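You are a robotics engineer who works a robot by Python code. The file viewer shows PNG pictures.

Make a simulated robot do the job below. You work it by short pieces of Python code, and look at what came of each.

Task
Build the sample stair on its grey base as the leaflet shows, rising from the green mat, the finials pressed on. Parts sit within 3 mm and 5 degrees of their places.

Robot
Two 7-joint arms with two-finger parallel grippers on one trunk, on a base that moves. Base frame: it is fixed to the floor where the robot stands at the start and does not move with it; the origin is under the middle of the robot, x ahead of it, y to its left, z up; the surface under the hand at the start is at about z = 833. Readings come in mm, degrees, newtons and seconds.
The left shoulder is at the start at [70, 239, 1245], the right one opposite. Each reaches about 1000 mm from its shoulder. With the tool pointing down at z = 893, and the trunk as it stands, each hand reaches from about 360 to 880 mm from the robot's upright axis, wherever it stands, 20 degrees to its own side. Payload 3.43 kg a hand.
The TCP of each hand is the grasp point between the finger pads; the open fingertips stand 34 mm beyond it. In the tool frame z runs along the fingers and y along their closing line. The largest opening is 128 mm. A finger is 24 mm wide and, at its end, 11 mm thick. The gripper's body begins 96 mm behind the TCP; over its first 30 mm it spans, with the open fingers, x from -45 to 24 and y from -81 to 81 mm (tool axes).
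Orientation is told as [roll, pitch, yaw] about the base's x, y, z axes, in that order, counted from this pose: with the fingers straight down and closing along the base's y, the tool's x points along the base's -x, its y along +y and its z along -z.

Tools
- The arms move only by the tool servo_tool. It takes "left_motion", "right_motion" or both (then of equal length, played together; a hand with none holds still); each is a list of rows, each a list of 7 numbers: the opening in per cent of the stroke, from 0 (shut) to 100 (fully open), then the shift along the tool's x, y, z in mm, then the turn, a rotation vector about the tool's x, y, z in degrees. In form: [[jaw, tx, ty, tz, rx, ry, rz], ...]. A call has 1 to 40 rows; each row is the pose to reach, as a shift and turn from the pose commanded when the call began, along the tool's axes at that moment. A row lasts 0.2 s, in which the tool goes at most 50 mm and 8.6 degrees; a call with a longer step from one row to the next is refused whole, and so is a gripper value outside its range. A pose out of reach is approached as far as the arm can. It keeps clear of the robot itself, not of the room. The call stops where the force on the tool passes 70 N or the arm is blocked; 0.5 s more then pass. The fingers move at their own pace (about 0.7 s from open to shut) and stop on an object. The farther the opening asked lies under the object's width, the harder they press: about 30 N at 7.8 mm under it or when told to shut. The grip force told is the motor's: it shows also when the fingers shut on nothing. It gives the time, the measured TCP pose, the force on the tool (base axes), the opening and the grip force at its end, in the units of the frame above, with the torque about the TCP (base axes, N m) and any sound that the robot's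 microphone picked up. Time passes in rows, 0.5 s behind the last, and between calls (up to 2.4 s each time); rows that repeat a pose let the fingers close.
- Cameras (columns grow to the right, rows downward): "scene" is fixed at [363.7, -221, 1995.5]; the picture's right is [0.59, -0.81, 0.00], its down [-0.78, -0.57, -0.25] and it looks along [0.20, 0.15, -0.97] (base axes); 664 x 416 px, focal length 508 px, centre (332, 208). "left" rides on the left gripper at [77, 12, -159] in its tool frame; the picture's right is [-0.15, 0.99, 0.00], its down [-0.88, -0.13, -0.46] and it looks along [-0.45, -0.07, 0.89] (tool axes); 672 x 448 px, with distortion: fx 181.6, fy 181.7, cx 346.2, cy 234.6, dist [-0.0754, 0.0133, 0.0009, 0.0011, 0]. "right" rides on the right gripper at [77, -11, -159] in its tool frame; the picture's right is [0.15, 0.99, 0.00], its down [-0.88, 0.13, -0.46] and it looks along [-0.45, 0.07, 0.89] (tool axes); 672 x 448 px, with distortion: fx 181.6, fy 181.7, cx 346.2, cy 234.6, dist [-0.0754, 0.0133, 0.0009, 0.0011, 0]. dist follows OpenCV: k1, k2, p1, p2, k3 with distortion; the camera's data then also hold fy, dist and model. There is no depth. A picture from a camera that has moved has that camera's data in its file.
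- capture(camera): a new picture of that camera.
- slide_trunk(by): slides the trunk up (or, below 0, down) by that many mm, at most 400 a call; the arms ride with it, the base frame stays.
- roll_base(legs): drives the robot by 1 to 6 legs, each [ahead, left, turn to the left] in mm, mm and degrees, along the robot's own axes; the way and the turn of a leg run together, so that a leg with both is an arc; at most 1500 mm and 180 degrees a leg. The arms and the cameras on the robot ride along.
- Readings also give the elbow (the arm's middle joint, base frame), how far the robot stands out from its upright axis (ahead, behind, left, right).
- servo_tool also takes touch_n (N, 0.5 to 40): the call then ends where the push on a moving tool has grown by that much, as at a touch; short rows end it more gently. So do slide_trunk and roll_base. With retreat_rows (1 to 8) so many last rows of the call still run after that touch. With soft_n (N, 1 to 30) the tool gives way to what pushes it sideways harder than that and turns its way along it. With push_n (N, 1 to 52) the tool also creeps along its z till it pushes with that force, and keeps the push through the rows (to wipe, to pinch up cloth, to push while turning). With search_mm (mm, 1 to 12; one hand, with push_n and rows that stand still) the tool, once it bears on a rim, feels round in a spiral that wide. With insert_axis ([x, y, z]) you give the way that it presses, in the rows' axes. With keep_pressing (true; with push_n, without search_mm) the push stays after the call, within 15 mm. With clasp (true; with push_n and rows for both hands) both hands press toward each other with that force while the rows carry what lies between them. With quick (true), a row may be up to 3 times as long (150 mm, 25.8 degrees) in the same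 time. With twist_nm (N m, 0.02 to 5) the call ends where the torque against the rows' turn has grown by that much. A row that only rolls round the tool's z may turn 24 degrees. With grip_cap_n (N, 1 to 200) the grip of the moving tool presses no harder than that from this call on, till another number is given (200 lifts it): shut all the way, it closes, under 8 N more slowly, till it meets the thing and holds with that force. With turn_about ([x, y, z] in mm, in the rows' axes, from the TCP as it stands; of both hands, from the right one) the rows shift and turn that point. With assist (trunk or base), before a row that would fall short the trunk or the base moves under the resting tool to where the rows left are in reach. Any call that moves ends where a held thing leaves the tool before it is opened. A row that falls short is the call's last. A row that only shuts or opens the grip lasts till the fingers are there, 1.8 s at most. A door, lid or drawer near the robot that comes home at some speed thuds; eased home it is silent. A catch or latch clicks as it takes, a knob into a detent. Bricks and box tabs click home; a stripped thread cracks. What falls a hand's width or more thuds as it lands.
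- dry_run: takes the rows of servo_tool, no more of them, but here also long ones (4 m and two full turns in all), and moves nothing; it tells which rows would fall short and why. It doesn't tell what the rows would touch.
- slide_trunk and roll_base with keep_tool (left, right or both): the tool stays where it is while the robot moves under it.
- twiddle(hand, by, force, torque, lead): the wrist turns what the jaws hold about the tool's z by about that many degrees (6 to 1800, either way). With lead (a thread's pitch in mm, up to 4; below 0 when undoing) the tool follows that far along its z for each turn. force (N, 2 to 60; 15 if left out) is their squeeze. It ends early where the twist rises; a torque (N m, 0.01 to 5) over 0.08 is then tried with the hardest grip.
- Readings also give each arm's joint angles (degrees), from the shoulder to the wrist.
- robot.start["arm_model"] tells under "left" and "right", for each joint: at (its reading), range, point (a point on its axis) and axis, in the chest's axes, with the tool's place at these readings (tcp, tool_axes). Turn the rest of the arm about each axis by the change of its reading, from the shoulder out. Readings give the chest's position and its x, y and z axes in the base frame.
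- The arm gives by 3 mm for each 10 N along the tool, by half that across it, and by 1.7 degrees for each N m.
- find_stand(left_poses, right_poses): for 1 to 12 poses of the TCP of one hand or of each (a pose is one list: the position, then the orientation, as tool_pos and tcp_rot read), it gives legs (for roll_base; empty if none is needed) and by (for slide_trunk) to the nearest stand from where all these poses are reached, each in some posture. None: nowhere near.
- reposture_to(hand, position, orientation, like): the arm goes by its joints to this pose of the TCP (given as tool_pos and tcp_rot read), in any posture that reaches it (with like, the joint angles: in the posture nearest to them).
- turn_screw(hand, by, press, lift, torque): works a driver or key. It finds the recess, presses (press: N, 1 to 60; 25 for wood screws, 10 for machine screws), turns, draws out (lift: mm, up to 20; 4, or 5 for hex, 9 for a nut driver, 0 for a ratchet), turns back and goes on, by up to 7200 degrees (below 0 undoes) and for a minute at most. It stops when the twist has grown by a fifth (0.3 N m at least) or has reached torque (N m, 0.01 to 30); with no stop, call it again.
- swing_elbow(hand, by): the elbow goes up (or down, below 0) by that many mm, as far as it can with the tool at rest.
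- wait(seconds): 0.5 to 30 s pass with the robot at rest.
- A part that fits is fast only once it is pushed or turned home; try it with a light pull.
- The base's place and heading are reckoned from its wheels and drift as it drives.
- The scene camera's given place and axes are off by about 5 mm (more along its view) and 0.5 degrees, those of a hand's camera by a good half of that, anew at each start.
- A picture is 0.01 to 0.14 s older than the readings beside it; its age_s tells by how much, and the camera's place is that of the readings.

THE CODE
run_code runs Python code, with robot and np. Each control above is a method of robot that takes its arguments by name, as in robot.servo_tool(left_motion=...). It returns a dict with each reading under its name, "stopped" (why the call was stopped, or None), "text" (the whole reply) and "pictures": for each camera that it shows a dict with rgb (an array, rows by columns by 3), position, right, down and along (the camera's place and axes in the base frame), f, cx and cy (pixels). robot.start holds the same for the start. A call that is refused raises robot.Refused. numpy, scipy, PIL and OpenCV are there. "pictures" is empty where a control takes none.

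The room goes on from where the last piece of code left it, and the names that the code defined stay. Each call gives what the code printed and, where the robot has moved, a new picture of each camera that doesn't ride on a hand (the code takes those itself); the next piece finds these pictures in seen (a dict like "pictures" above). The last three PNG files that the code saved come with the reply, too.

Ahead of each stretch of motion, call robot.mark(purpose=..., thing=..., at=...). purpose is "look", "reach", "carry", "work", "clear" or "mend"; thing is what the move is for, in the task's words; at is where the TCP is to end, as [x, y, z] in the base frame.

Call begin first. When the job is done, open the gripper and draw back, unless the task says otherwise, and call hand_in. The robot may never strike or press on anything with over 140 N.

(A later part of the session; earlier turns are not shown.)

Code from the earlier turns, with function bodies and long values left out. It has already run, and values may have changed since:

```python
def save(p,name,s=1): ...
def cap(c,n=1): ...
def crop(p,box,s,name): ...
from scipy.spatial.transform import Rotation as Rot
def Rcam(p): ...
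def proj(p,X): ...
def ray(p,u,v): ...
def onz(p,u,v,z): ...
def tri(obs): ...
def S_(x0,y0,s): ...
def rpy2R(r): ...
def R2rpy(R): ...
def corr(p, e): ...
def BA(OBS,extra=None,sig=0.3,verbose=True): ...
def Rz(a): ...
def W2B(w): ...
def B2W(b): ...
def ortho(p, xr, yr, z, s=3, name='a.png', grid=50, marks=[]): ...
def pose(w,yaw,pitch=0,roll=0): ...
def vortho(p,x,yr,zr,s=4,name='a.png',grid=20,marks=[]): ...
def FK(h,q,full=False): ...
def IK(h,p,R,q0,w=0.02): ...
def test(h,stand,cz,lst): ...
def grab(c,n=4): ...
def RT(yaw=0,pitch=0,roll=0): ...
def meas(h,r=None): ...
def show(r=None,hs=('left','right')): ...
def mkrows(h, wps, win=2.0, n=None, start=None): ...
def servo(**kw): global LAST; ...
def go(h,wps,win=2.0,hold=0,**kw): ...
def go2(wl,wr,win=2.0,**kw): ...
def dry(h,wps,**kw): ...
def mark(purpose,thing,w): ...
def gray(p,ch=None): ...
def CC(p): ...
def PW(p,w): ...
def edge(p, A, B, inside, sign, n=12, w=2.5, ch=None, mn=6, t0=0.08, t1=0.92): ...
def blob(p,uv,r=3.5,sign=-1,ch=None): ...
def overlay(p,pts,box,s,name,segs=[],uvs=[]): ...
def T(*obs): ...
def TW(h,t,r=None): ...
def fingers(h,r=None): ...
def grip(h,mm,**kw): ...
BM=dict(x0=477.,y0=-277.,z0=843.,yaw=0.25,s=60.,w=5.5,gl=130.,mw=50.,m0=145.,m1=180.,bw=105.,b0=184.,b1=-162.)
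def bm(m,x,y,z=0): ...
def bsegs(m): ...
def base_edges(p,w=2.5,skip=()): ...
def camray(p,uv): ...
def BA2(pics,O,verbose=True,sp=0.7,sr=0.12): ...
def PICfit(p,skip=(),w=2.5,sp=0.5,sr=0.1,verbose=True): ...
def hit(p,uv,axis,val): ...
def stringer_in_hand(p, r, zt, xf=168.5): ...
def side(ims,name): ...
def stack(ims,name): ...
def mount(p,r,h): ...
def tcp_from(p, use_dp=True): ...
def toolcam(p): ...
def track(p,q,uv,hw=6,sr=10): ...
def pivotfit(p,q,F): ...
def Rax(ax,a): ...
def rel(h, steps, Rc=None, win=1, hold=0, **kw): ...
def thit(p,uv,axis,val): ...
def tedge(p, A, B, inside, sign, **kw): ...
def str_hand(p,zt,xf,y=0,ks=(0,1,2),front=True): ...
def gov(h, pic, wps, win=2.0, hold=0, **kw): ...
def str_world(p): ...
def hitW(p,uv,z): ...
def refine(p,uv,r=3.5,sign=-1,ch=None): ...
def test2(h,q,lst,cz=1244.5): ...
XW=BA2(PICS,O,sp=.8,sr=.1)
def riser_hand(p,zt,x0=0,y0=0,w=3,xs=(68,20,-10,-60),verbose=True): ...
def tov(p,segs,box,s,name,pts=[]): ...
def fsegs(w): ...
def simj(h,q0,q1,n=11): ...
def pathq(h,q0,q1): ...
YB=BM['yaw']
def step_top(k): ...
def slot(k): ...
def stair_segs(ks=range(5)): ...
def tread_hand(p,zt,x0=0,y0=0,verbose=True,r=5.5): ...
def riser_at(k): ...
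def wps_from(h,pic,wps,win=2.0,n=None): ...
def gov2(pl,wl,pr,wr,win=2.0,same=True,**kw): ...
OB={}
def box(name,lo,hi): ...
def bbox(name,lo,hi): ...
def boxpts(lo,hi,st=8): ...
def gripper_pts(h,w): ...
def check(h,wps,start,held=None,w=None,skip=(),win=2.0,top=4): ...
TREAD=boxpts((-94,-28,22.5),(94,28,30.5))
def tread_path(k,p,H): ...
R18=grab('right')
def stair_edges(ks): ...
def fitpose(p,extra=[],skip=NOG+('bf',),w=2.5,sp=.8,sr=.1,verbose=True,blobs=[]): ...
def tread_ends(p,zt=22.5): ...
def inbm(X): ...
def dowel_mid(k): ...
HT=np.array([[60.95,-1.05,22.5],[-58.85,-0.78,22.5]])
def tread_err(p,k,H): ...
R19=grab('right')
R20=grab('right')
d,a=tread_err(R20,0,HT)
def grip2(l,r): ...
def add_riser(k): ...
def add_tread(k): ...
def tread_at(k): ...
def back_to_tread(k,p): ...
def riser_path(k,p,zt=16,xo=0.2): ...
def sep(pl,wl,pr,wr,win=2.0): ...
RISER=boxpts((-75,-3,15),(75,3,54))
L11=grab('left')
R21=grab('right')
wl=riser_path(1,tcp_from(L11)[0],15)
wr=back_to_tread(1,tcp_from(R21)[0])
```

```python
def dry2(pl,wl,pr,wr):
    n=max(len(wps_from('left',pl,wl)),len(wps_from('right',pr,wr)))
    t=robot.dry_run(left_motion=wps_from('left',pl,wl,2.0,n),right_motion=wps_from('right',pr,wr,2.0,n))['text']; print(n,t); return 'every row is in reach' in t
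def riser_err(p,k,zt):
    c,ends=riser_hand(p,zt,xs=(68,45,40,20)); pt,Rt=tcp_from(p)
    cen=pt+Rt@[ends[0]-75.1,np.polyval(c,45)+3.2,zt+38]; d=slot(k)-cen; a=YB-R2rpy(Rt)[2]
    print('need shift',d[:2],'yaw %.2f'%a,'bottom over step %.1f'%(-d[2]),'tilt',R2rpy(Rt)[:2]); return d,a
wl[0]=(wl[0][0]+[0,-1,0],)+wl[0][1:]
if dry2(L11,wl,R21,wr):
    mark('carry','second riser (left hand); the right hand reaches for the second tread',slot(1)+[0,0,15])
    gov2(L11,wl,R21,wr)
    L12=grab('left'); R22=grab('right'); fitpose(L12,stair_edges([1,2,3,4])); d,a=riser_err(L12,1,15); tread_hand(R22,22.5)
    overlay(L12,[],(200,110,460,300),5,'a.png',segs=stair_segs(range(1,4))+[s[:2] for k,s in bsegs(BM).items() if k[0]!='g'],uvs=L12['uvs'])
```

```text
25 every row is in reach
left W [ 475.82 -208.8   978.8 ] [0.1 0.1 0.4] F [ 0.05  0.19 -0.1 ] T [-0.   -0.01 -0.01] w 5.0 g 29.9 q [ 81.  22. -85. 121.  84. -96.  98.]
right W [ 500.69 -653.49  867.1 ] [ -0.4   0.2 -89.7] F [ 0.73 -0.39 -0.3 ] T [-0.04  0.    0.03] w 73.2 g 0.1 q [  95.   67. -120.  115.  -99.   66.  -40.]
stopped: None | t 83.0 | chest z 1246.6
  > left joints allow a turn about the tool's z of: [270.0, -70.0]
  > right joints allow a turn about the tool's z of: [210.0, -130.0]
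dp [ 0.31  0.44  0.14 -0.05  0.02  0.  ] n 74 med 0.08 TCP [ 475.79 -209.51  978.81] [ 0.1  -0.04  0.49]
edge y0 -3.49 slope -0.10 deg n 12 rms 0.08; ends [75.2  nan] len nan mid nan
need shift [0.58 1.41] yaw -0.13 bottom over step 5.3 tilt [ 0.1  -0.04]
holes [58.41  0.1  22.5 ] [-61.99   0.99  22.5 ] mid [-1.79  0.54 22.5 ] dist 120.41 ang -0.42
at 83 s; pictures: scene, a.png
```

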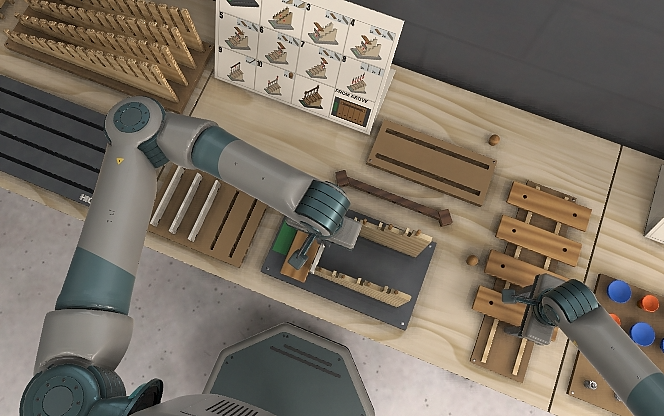

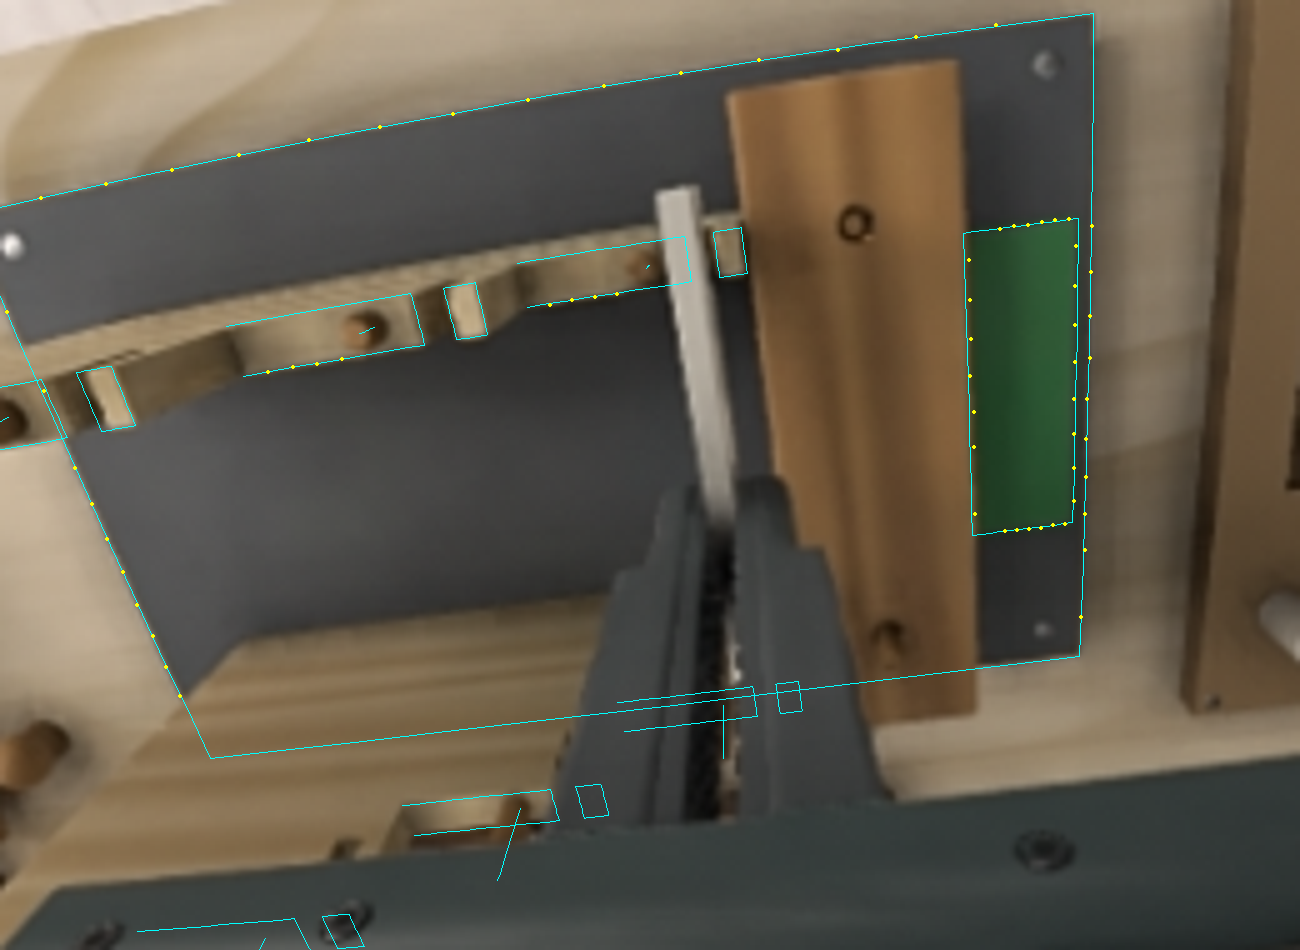

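```python
def shrink(v,m=0.7):
    v=np.array(v[:2],float); n=np.linalg.norm(v); return v*max(n-m,n*0.5)/max(n,1e-9)
def riser_down(p,d,a):
    x,y=shrink(d); h=-d[2]
    rel('left',[((x,y,-2),Rax('z',a),0,2),((x,y,-h-17),None,0,3.3),((x,y,-h-33),None,0,5),((x,y,-h-43),None,0,3)],Rc=tcp_from(p)[1],touch_n=8)
riser_down(L12,d,a)
L13=grab('left'); fitpose(L13,stair_edges([1,2,3,4])); d,a=riser_err(L13,1,15); crop(L13,(200,110,460,300),3,'a.png')
```

```text
left W [ 475.12 -207.08  933.1 ] [0.4 0.3 0.1] F [0.52 2.04 6.  ] T [0.02 0.32 0.04] w 5.0 g 30.2 q [ 77.  22. -88. 119.  78. -94.  96.]
stopped: None | t 86.2 | chest z 1246.7
  > left joints allow a turn about the tool's z of: [270.0, -80.0]
dp [ 0.    0.73 -0.75  0.01  0.03  0.  ] n 65 med 0.07 TCP [ 476.82 -207.96  932.95] [0.3  0.14 0.16]
edge y0 -3.62 slope 0.07 deg n 12 rms 0.08; ends [75.16   nan] len nan mid nan
need shift [-0.31 -0.34] yaw 0.19 bottom over step -40.5 tilt [0.3  0.14]
at 86 s; pictures: scene, a.png
```

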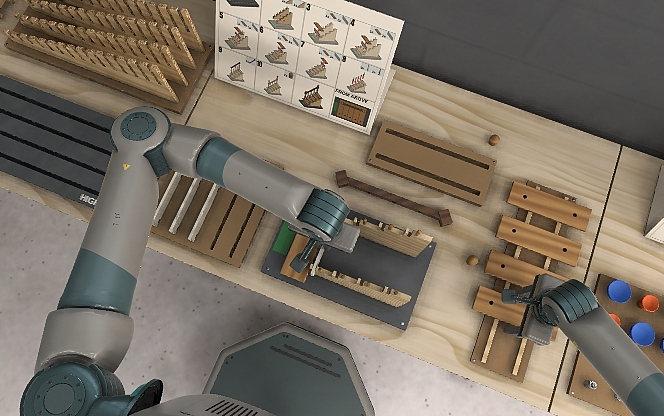

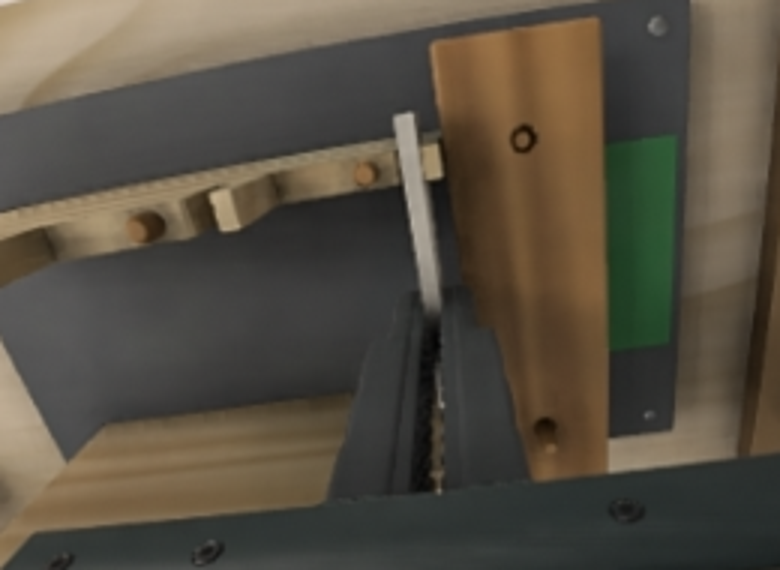

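```python
def back_to_riser(k,p):
    g=riser_at(k); return [(p+[0,0,36],RT(YB),24,20),([462,-30,max(960,p[2]-20)],None,24,45),(g+[0,0,55],None,24,42),(g,None,24,18)]
def tread_path(k,p,H):
    m=H.mean(0); g=dowel_mid(k)+[m[0]+1.5,-m[1]+.5,0]; hz=g[2]+(43 if k<4 else 32)+8+m[2]
    w=[(p+[0,0,28],None,0,16),([(p[0]+476)/2,-600,1040],RT(-60),0,45),([476,-480,1122],RT(-15),0,45)]
    if k<3: w+=[([476.5,-345,1124],RT(YB-.3),0,45),([g[0],g[1],hz+40],None,0,42)]
    else: w+=[([g[0],g[1],max(hz+34,1128)],RT(YB-.3),0,40)]
    return w+[([g[0],g[1],hz],None,0,14)]
def swap_to_tread(k):
    # left lets go of riser k, right takes tread k
    global HT,PL,PR,wl,wr
    mark('clear','riser %d'%(k+1),slot(k)+[0,0,50]); grip2(22,0); add_riser(k); OB.pop('treadR%d'%k,None)
    PL=grab('left'); PR=grab('right'); fitpose(PL,stair_edges(range(k,5))); HT=tread_hand(PR,tcp_from(PR)[0][2]-845.3); tread_ends(PR,HT[0,2])
    wl=back_to_riser(k+1,tcp_from(PL)[0]); wr=tread_path(k,tcp_from(PR)[0],HT)
    check('left',wl,tcp_from(PL),top=5); check('right',wr,tcp_from(PR),TREAD,w=56,top=6); sep(PL,wl,PR,wr)
    return dry2(PL,wl,PR,wr)
swap_to_tread(1)
```

```text
left W [ 475.12 -207.49  933.4 ] [0.5 0.3 0.1] F [ 0.17 -0.56 -0.8 ] T [0.   0.   0.02] w 21.9 g 0.1 q [ 77.  22. -88. 119.  78. -94.  97.]
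right W [ 500.98 -653.56  867.4 ] [ -0.5   0.3 -89.7] F [-1.23  0.83  0.1 ] T [ 0.01 -0.03  0.01] w 56.4 g 30.0 q [  95.   67. -120.  115.  -99.   66.  -41.]
stopped: None | t 87.5 | chest z 1246.6
  > left joints allow a turn about the tool's z of: [270.0, -80.0]
  > right joints allow a turn about the tool's z of: [210.0, -130.0]
dp [ 0.    0.18 -0.71 -0.05  0.03  0.01] n 65 med 0.08 TCP [ 476.54 -208.29  933.01] [0.34 0.1  0.18]
holes [58.46 -1.3  22.26] [-61.57  -0.55  22.26] mid [-1.55 -0.93 22.26] dist 120.03 ang -0.36
tread end, sides [ 93.01 -29.17  26.6 ]
14 rows; [(3.7, 2.5, ('hand', 'riser1')), (7.6, 0.0, ('hand', 'tread0')), (8.9, 12.0, ('hand', 'riserR2')), (13.3, 14.0, ('hand', 'riserR3')), (19.5, 14.0, ('hand', 'table'))]
23 rows; [(5.2, 23.0, ('held', 'str21')), (5.5, 23.0, ('held', 'str2-1')), (7.2, 0.0, ('hand', 'table')), (10.4, 0.0, ('held', 'table')), (14.9, 0.0, ('hand', 'treadR2')), (16.8, 23.0, ('held', 'dow11'))]
hand gap [260. 260. 255. 247. 247. 257. 275. 278. 282. 290. 300. 307. 301. 285. 269. 248. 220. 186. 157. 146. 144. 143. 142.]
23 every row is in reach
at 88 s; pictures: scene
```

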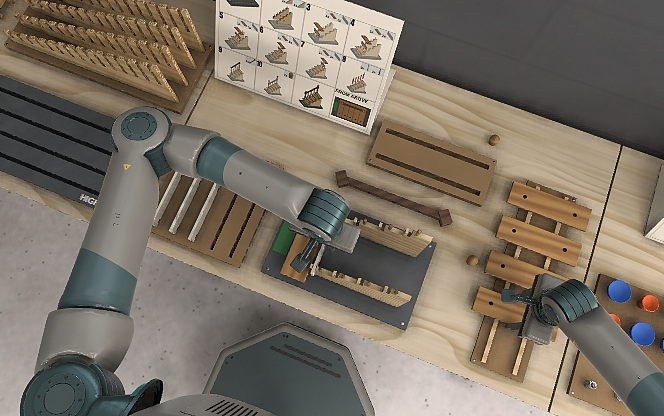

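```python
def back_to_riser(k,p):
    g=riser_at(k); return [(p+[0,0,48],RT(YB),24,22),([462,-30,max(960,p[2]-20)],None,24,45),(g+[0,0,55],None,24,42),(g,None,24,18)]
def carry_tread(k):
    global PR,PL,d,a,HT
    HT=np.array([[HT[:,0].mean()+59.9,-1.05,HT[0,2]],[HT[:,0].mean()-59.9,-.78,HT[0,2]]])
    mark('carry','tread %d (right hand); the left hand reaches for the next part'%(k+1),dowel_mid(k)+[0,0,31])
    gov2(PL,wl,PR,wr)
    PR=grab('right'); PL=grab('left'); fitpose(PR,stair_edges(range(k+1,5))); tread_ends(PR,HT[0,2]); d,a=tread_err(PR,k,HT)
    overlay(PR,[],(180,60,520,300),3.5,'a.png',segs=stair_segs(range(k+1,5))+[s[:2] for kk,s in bsegs(BM).items() if kk[0]!='g'],uvs=PR['uvs'])
wl=back_to_riser(2,tcp_from(PL)[0]); carry_tread(1); riser_hand(PL,15,w=4)
```

```text
left W [449.51  83.48 877.9 ] [0.  0.1 0.1] F [ 0.36 -0.2   0.1 ] T [-0.01  0.   -0.01] w 23.9 g 0.0 q [ 68.  64. -88. 129.  72. -82.  65.]
right W [ 476.94 -221.88  993.1 ] [-0.4 -0.5  0.2] F [ 0.43 -0.73 -0.3 ] T [ 0.02 -0.    0.  ] w 56.4 g 29.8 q [ 102.   13. -106.  116.  -86.   73.  -79.]
stopped: None | t 93.2 | chest z 1248.5
  > left joints allow a turn about the tool's z of: [240.0, -110.0]
  > right joints allow a turn about the tool's z of: [280.0, -90.0]
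dp [ 0.17 -0.82  0.28  0.09 -0.02  0.06] n 54 med 0.06 TCP [ 474.89 -221.11  993.46] [-0.39 -0.34  0.13]
tread end, sides [ 93.12 -29.32  26.17]
need shift [-0.18  0.5 ] yaw 0.09 bottom over step 42.7 tilt [-0.39 -0.34]
edge y0 -2.81 slope -0.07 deg n 12 rms 0.08; ends [76.35   nan] len nan mid nan
at 93 s; pictures: scene, a.png
```

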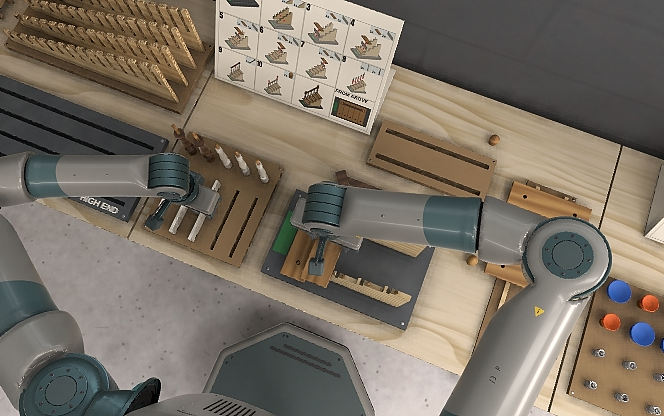

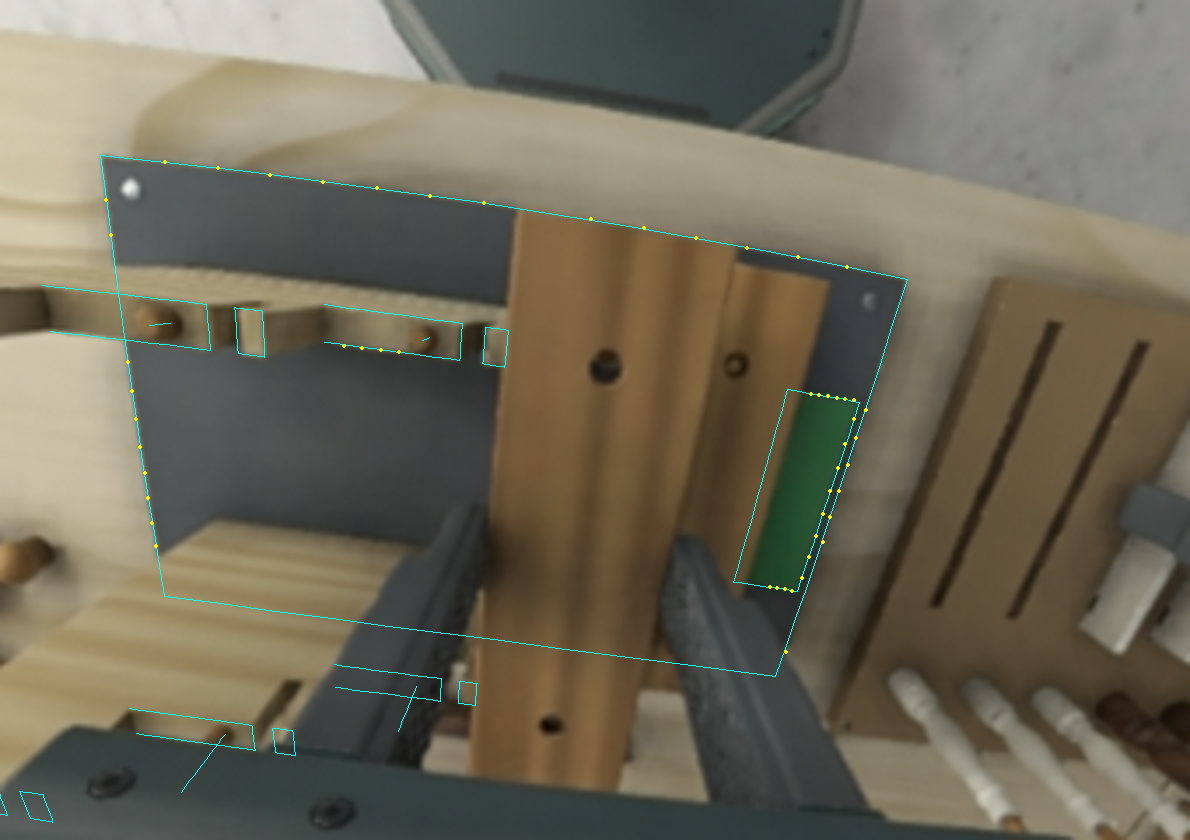

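```python
def tread_down(k):
    global PR,d,a
    x,y=shrink(d); h=-d[2]-8; Rc=tcp_from(PR)[1]; dR=RT(R2rpy(Rc)[2]+a)@Rc.T
    st=[((x,y+.3,-min(4,h-29)),dR,0,2.5)]
    if h>34: st+=[((x,y,-(h-28)),None,0,4)]
    st+=[((x,y,-(h-20)),None,0,2.5),((x,y,-(h-10)),None,0,4),((x,y,-(h+5)),None,0,2.8)]
    rel('right',st,Rc=Rc,touch_n=6)
    PR=grab('right'); fitpose(PR,stair_edges(range(k+1,5))); tread_ends(PR,HT[0,2]); d,a=tread_err(PR,k,HT); crop(PR,(200,80,500,300),3,'a.png')
tread_down(1)
```

```text
right W [ 475.54 -221.32  952.  ] [ 0.2 -0.2  0.3] F [-0.43  0.73  0.4 ] T [ 0.04 -0.05 -0.01] w 56.4 g 29.7 q [  99.   12. -109.  115.  -90.   70.  -78.]
stopped: stopped in row 17 (right hand): the force on the tool changed by as much as was asked; the commanded pose now lies on the row's line, as far along as the tool got | t 97.0 | chest z 1245.8
  > right joints allow a turn about the tool's z of: [250.0, -90.0]
  > stopped in row 17 (right hand): the force on the tool changed by as much as was asked; the commanded pose now lies on the row's line, as far along as the tool got
dp [-0.15 -0.62 -0.4  -0.02 -0.1   0.05] n 57 med 0.09 TCP [ 475.47 -221.64  951.49] [ 0.09 -0.29  0.2 ]
tread end, sides [ 93.24 -29.18  26.76]
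need shift [-0.74  0.83] yaw 0.02 bottom over step 0.8 tilt [ 0.09 -0.29]
at 97 s; pictures: scene, a.png
```

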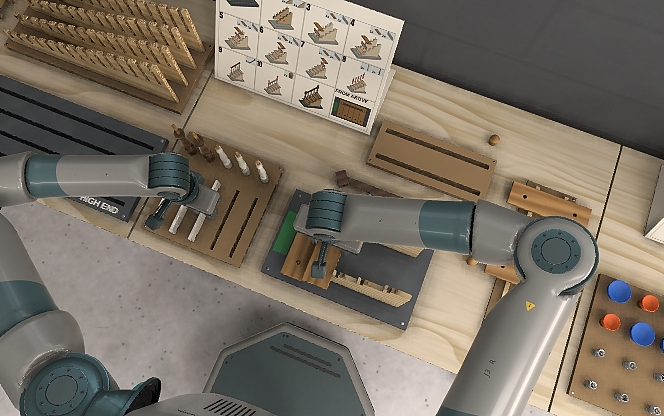

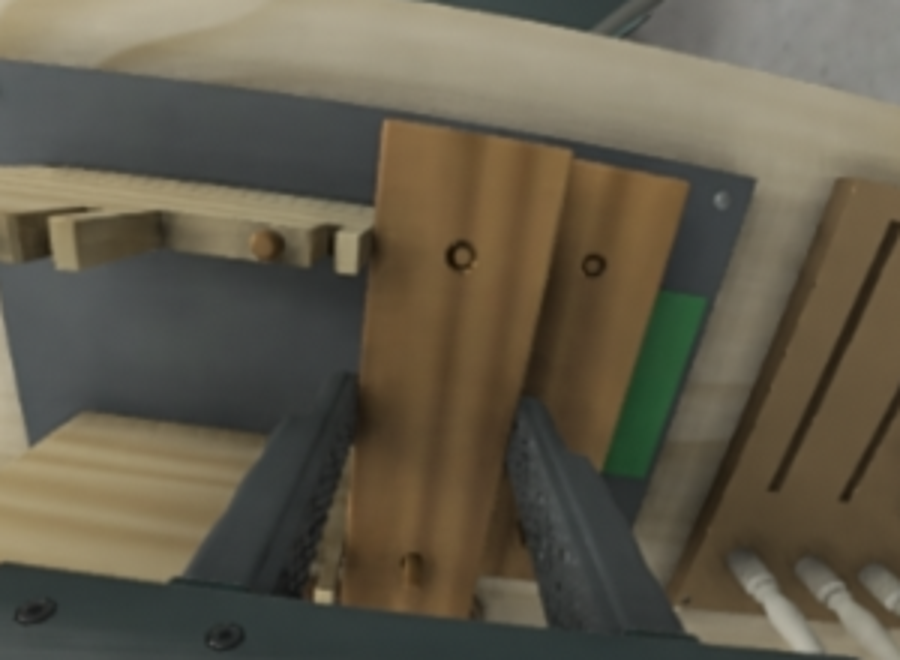

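```python
ZR=13.5
def riser_path(k,p,zt=ZR,xo=0.2):
    g=slot(k)+[xo+.4,1.0,38+zt+6]
    return [(p+[0,0,24],None,0,14),([462,min(p[1]-40,-40),max(p[2]+85,g[2]-25*k)],RT(YB),0,40),(g+[0,0,34],RT(YB),0,40),(g,None,0,14)]
def swap_to_riser(k):
    global PL,PR,wl,wr
    mark('clear','tread %d'%k,dowel_mid(k-1)+[0,0,72]); grip2(0,70); add_tread(k-1); OB.pop('riserR%d'%k,None)
    PL=grab('left'); PR=grab('right'); fitpose(PR,stair_edges(range(k,5))); c,ends=riser_hand(PL,ZR,xs=(68,45,40,20))
    wl=riser_path(k,tcp_from(PL)[0],xo=ends[0]-75.1); wr=back_to_tread(k,tcp_from(PR)[0])
    check('left',wl,tcp_from(PL),RISER,w=6,top=7,skip=('table',)); check('right',wr,tcp_from(PR),top=6); sep(PL,wl,PR,wr)
    return dry2(PL,wl,PR,wr)
def carry_riser(k):
    global PL,PR,d,a
    mark('carry','riser %d (left hand); the right hand reaches for the next tread'%(k+1),slot(k)+[0,0,14])
    gov2(PL,wl,PR,wr)
    PL=grab('left'); PR=grab('right'); fitpose(PL,stair_edges(range(k,5))); d,a=riser_err(PL,k,ZR); tread_hand(PR,22.5)
    overlay(PL,[],(180,90,480,300),4,'a.png',segs=stair_segs(range(k,5))+[s[:2] for kk,s in bsegs(BM).items() if kk[0]!='g'],uvs=PL['uvs'])
if swap_to_riser(2): carry_riser(2)
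```

```text
left W [449.95  84.4  877.  ] [-0.1  0.1  0.1] F [-1.11  0.49  0.2 ] T [-0.03 -0.    0.02] w 4.8 g 29.9 q [ 69.  65. -88. 129.  72. -82.  65.]
right W [ 475.46 -222.02  951.9 ] [ 0.1 -0.1  0.3] F [-0.05  0.63  0.3 ] T [-0.01 -0.03 -0.02] w 70.3 g 0.1 q [  99.   12. -109.  116.  -90.   70.  -78.]
stopped: None | t 97.6 | chest z 1246.0
  > left joints allow a turn about the tool's z of: [240.0, -110.0]
  > right joints allow a turn about the tool's z of: [250.0, -90.0]
dp [0.5  0.18 0.04 0.11 0.01 0.17] n 52 med 0.07 TCP [ 474.54 -221.95  951.94] [ 0.13 -0.2   0.26]
edge y0 -3.41 slope -0.16 deg n 12 rms 0.10; ends [76.49   nan] len nan mid nan
16 rows; [(3.5, 16.0, ('held', 'str2-1')), (3.5, 16.0, ('held', 'str21')), (6.3, 14.0, ('held', 'dow21')), (6.3, 15.0, ('held', 'dow2-1')), (21.4, 0.0, ('hand', 'riserR3')), (26.4, 6.0, ('held', 'postR0')), (30.1, 11.0, ('held', 'dow11'))]
24 rows; [(6.1, 0.0, ('hand', 'tread1')), (7.2, 24.0, ('hand', 'treadR2')), (8.5, 24.0, ('hand', 'table')), (10.7, 24.0, ('hand', 'treadR3')), (18.0, 0.5, ('hand', 'riser1')), (26.5, 0.0, ('hand', 'tread0'))]
hand gap [140. 141. 146. 162. 182. 198. 211. 224. 238. 251. 250. 241. 234. 232. 235. 227. 214. 204. 207. 215. 220. 222. 224. 225.]
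24 every row is in reach
left W [ 477.93 -259.57 1014.7 ] [0.  0.2 0.1] F [-0.48  0.12 -0.7 ] T [-0.01  0.    0.04] w 4.8 g 29.8 q [ 84.  15. -82. 116.  88. -98. 100.]
right W [ 589.77 -654.06  868.7 ] [ -0.3   0.3 -89.6] F [-0.22 -0.05  0.2 ] T [-0.   -0.01 -0.02] w 73.7 g 0.1 q [  94.   58. -118.   99.  -92.   65.  -50.]
stopped: None | t 103.8 | chest z 1244.9
  > left joints allow a turn about the tool's z of: [270.0, -70.0]
  > right joints allow a turn about the tool's z of: [220.0, -120.0]
dp [ 0.03  0.54  0.71 -0.04  0.02 -0.07] n 67 med 0.06 TCP [ 477.91 -260.48 1015.3 ] [-0.03  0.02  0.23]
edge y0 -3.48 slope 0.00 deg n 12 rms 0.08; ends [76.57   nan] len nan mid nan
need shift [0.21 0.42] yaw 0.12 bottom over step 5.3 tilt [-0.03  0.02]
holes [59.69  0.56 22.5 ] [-60.85   0.63  22.5 ] mid [-0.58  0.6  22.5 ] dist 120.54 ang -0.03
at 104 s; pictures: scene, a.png
```

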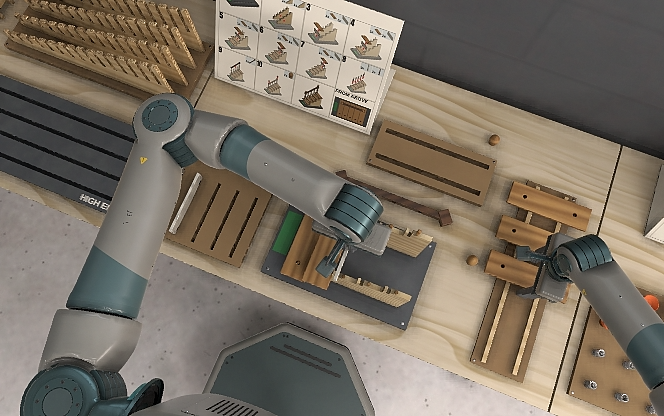

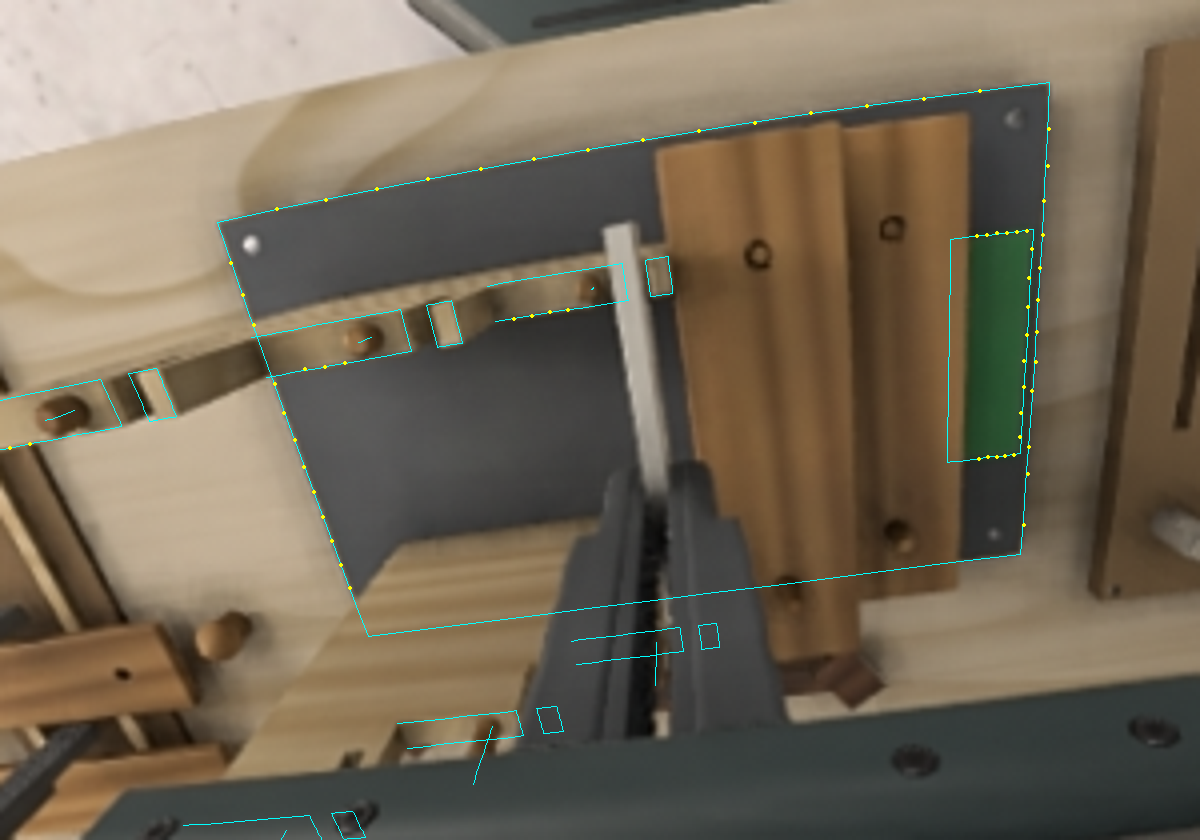

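```python
def seat_riser(k):
    global PL,d,a
    riser_down(PL,d,a)
    PL=grab('left'); fitpose(PL,stair_edges(range(k,5))); d,a=riser_err(PL,k,ZR); crop(PL,(200,110,460,300),3,'a.png')
seat_riser(2)
```

```text
left W [ 475.43 -259.25  970.  ] [0.3 0.1 0.2] F [-0.43  0.73  5.9 ] T [0.03 0.   0.01] w 4.8 g 29.8 q [ 80.  15. -85. 116.  82. -96. 100.]
stopped: None | t 107.2 | chest z 1245.1
  > left joints allow a turn about the tool's z of: [270.0, -70.0]
dp [ 0.33 -0.03 -0.07  0.    0.05  0.06] n 61 med 0.08 TCP [ 477.56 -260.03  970.44] [ 0.11 -0.01  0.41]
edge y0 -3.59 slope 0.13 deg n 12 rms 0.10; ends [76.64   nan] len nan mid nan
need shift [ 0.61 -0.14] yaw -0.05 bottom over step -39.5 tilt [ 0.11 -0.01]
at 107 s; pictures: scene, a.png
```

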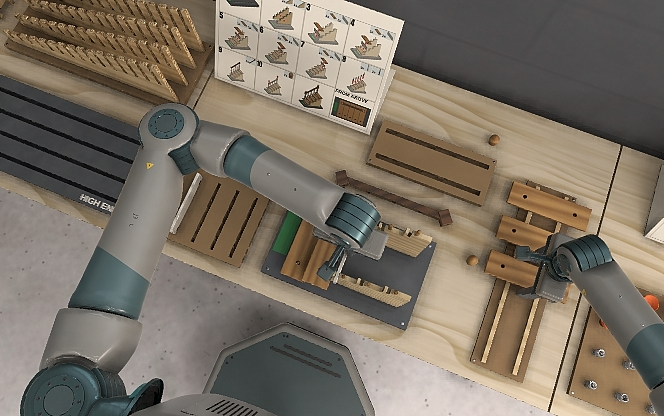

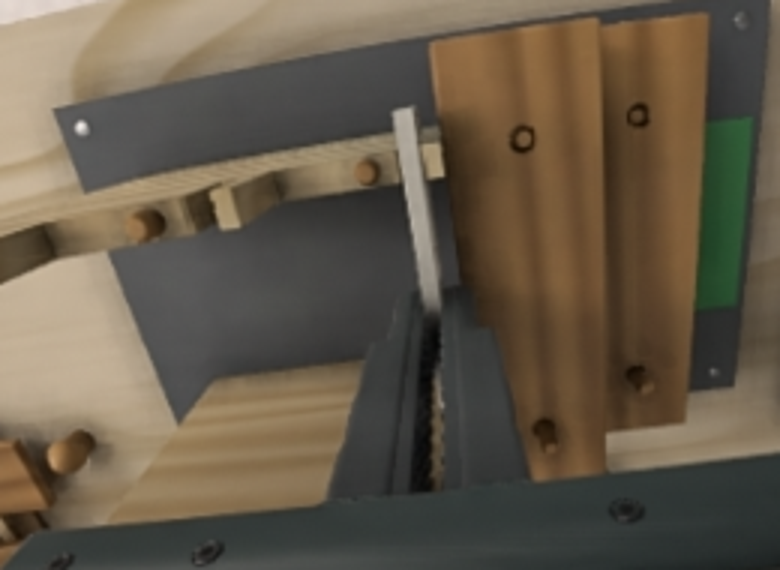

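```python
if swap_to_tread(2): carry_tread(2); riser_hand(PL,ZR,w=4)
```

```text
left W [ 475.65 -259.61  970.2 ] [0.3 0.2 0.2] F [-0.56  0.66 -0.2 ] T [-0.   -0.01 -0.01] w 21.9 g 0.0 q [ 80.  15. -85. 115.  82. -96. 100.]
right W [ 589.7  -653.94  867.2 ] [ -0.3   0.2 -89.8] F [-0.05  0.63  1.3 ] T [-0.03  0.03  0.04] w 56.3 g 29.9 q [  94.   58. -118.   99.  -92.   66.  -49.]
stopped: None | t 108.6 | chest z 1245.0
  > left joints allow a turn about the tool's z of: [270.0, -70.0]
  > right joints allow a turn about the tool's z of: [220.0, -120.0]
dp [ 0.29 -0.22 -0.21 -0.05  0.05  0.05] n 65 med 0.08 TCP [ 477.69 -260.42  970.66] [ 0.15 -0.    0.41]
holes [59.81 -1.17 21.97] [-60.17  -0.72  21.97] mid [-0.18 -0.95 21.97] dist 119.98 ang -0.22
tread end, sides [ 93.97 -29.5   26.56]
17 rows; [(7.2, 0.0, ('hand', 'tread1')), (7.3, 2.25, ('hand', 'riser2')), (8.9, 15.0, ('hand', 'riserR3')), (13.3, 17.0, ('hand', 'riserR4')), (19.5, 17.0, ('hand', 'table'))]
22 rows; [(5.0, 22.0, ('held', 'str31')), (5.3, 22.0, ('held', 'str3-1')), (7.0, 0.0, ('hand', 'table')), (10.4, 0.0, ('held', 'table')), (14.5, 0.0, ('hand', 'treadR3')), (16.5, 22.0, ('held', 'dow21'))]
hand gap [217. 216. 211. 206. 209. 228. 250. 266. 274. 287. 304. 320. 326. 319. 310. 300. 279. 259. 250. 249. 249. 249.]
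22 every row is in reach
left W [449.33 131.29 876.8 ] [-0.1  0.   0.3] F [ 0.75 -0.29  0.3 ] T [-0.01  0.05  0.01] w 24.1 g 0.1 q [ 68.  70. -87. 126.  73. -80.  57.]
right W [ 477.65 -271.67 1031.1 ] [-0.4 -0.1  0.2] F [-1.28  0.22 -0.6 ] T [ 0.01 -0.    0.  ] w 56.3 g 29.8 q [ 106.   20. -104.  120.  -82.   75.  -83.]
stopped: None | t 114.4 | chest z 1245.7
  > left joints allow a turn about the tool's z of: [230.0, -110.0]
  > right joints allow a turn about the tool's z of: [280.0, -90.0]
dp [-0.27 -1.39  0.49  0.17 -0.04 -0.02] n 54 med 0.06 TCP [ 476.06 -271.33 1030.28] [-0.29 -0.08  0.08]
tread end, sides [ 94.23 -29.39  25.87]
need shift [ 0.45 -1.32] yaw 0.14 bottom over step 41.9 tilt [-0.29 -0.08]
edge y0 -3.24 slope -0.02 deg n 12 rms 0.12; ends [76.24   nan] len nan mid nan
at 114 s; pictures: scene, a.png
```

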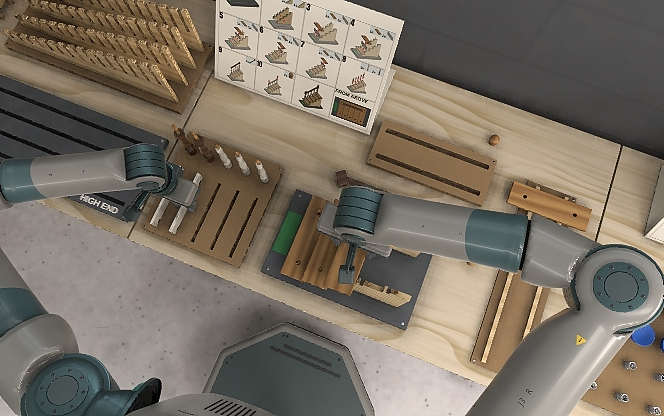

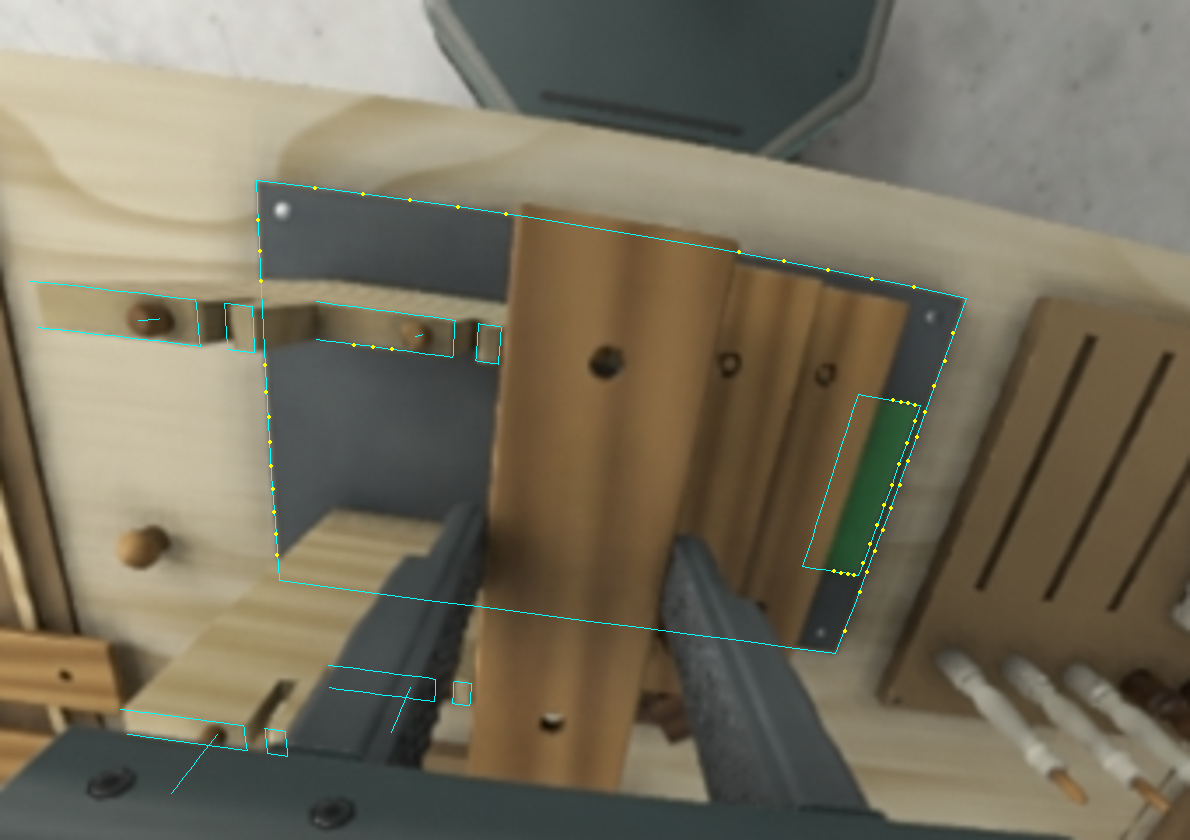

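```python
d=d-[0.4,-0.3,0]; tread_down(2)
```

```text
right W [ 478.4  -271.97  989.  ] [0.1 0.1 0.2] F [-0.17  0.15  0.5 ] T [ 0.    0.   -0.04] w 56.3 g 29.5 q [ 102.   20. -107.  120.  -86.   73.  -82.]
stopped: stopped in row 17 (right hand): the force on the tool changed by as much as was asked; the commanded pose now lies on the row's line, as far along as the tool got | t 118.3 | chest z 1245.5
  > right joints allow a turn about the tool's z of: [270.0, -90.0]
  > stopped in row 17 (right hand): the force on the tool changed by as much as was asked; the commanded pose now lies on the row's line, as far along as the tool got
dp [ 0.06 -1.6   0.05  0.01 -0.07  0.09] n 58 med 0.06 TCP [ 477.49 -272.99  989.36] [0.24 0.08 0.09]
tread end, sides [ 94.24 -29.38  26.35]
need shift [-0.92  0.14] yaw 0.14 bottom over step 0.9 tilt [0.24 0.08]
at 118 s; pictures: scene, a.png
```

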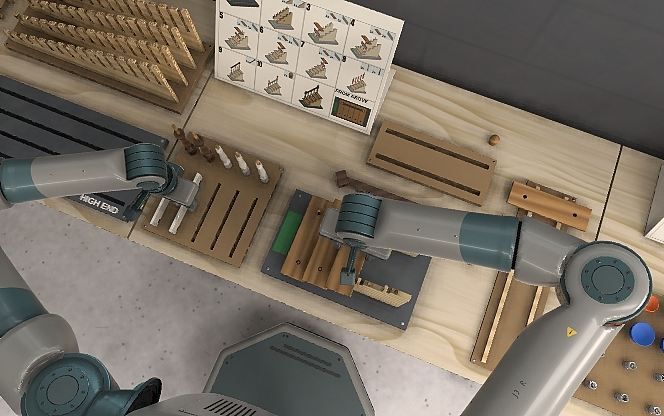

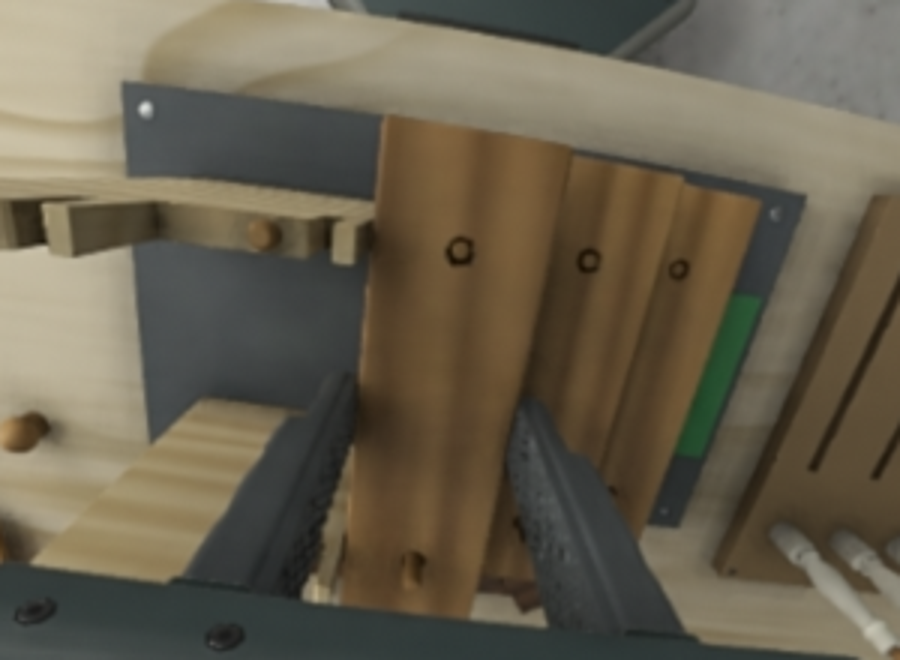

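```python
ZR=13
if swap_to_riser(3): carry_riser(3)
```

```text
left W [449.55 131.75 876.4 ] [-0.2  0.   0.3] F [ 0.48 -0.12  0.2 ] T [ 0.01 -0.04  0.06] w 5.0 g 29.8 q [ 68.  70. -87. 126.  73. -80.  57.]
right W [ 478.33 -271.43  989.2 ] [0.1 0.2 0.2] F [ 0.19 -0.05 -0.1 ] T [-0.01  0.   -0.01] w 70.5 g 0.1 q [ 102.   20. -107.  120.  -86.   73.  -82.]
stopped: None | t 119.0 | chest z 1245.6
  > left joints allow a turn about the tool's z of: [230.0, -110.0]
  > right joints allow a turn about the tool's z of: [270.0, -90.0]
dp [-0.28  0.37 -0.34  0.07 -0.05  0.06] n 60 med 0.08 TCP [ 477.77 -271.73  989.63] [0.   0.26 0.12]
edge y0 -3.52 slope -0.12 deg n 12 rms 0.09; ends [76.56   nan] len nan mid nan
19 rows; [(3.5, 19.0, ('held', 'str3-1')), (3.5, 19.0, ('held', 'str31')), (6.3, 17.0, ('held', 'dow31')), (6.3, 18.0, ('held', 'dow3-1')), (20.5, 0.25, ('hand', 'riserR4')), (25.8, 7.5, ('held', 'postR0')), (29.1, 13.75, ('held', 'dow21'))]
22 rows; [(4.4, 0.0, ('hand', 'tread2')), (7.5, 20.75, ('hand', 'treadR3')), (8.5, 22.0, ('hand', 'table')), (10.7, 22.0, ('hand', 'treadR4')), (20.2, 0.75, ('hand', 'riser2')), (26.1, 0.0, ('hand', 'tread1'))]
hand gap [242. 243. 245. 250. 255. 261. 269. 278. 275. 262. 248. 242. 242. 225. 209. 200. 196. 206. 216. 219. 222. 223.]
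22 every row is in reach
left W [ 477.94 -313.73 1054.7 ] [-0.1  0.1  0.3] F [-0.02  0.32  0.  ] T [-0.   -0.02  0.01] w 5.0 g 29.9 q [ 91.   8. -83. 109.  93. -96. 102.]
right W [ 678.96 -653.42  868.3 ] [  0.4   0.4 -89.6] F [0.   0.41 0.1 ] T [ 0.02  0.01 -0.02] w 74.4 g 0.0 q [  92.   48. -116.   80.  -84.   66.  -60.]
stopped: None | t 124.7 | chest z 1243.4
  > left joints allow a turn about the tool's z of: [270.0, -70.0]
  > right joints allow a turn about the tool's z of: [240.0, -110.0]
dp [ 0.01  0.15 -1.34 -0.03  0.04  0.01] n 62 med 0.08 TCP [ 478.64 -313.47 1055.04] [0.01 0.01 0.34]
edge y0 -3.41 slope -0.24 deg n 12 rms 0.07; ends [76.72   nan] len nan mid nan
need shift [-0.05  1.51] yaw 0.02 bottom over step 7.6 tilt [0.01 0.01]
holes [59.22 -1.71 22.5 ] [-61.2   -1.73  22.5 ] mid [-0.99 -1.72 22.5 ] dist 120.43 ang 0.01
at 125 s; pictures: scene, a.png
```

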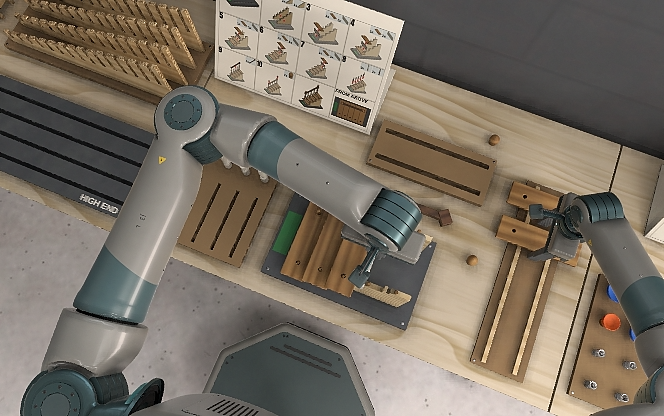

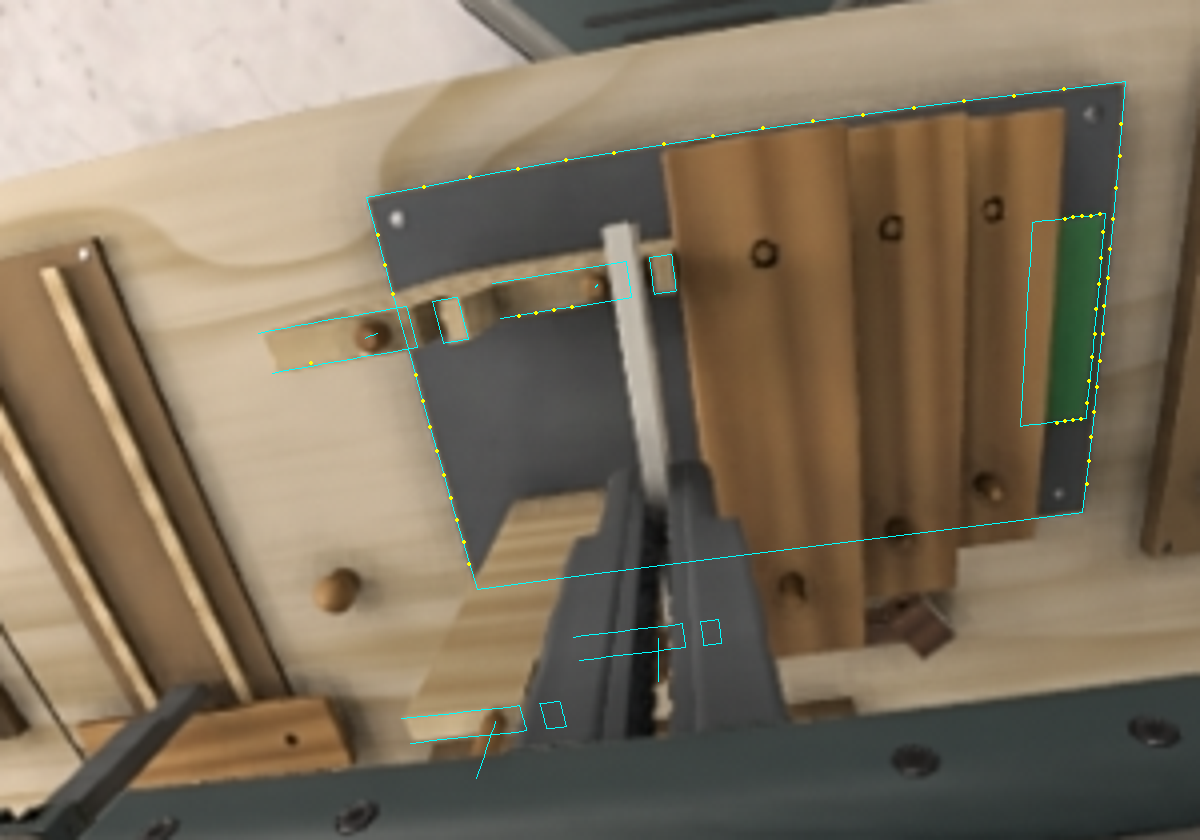

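```python
seat_riser(3)
```

```text
left W [ 477.88 -311.13 1006.3 ] [-0.1  0.   0.4] F [-0.36  1.43  6.7 ] T [0.02 0.08 0.06] w 5.0 g 30.7 q [ 88.   8. -88. 110.  88. -93. 102.]
stopped: None | t 128.1 | chest z 1244.9
  > left joints allow a turn about the tool's z of: [270.0, -70.0]
dp [-0.25 -0.09 -0.57 -0.    0.   -0.03] n 58 med 0.04 TCP [ 478.3  -311.78 1006.75] [-0.01 -0.06  0.35]
edge y0 -3.55 slope -0.00 deg n 12 rms 0.08; ends [76.75   nan] len nan mid nan
need shift [ 0.25 -0.22] yaw 0.01 bottom over step -40.7 tilt [-0.01 -0.06]
at 128 s; pictures: scene, a.png
```

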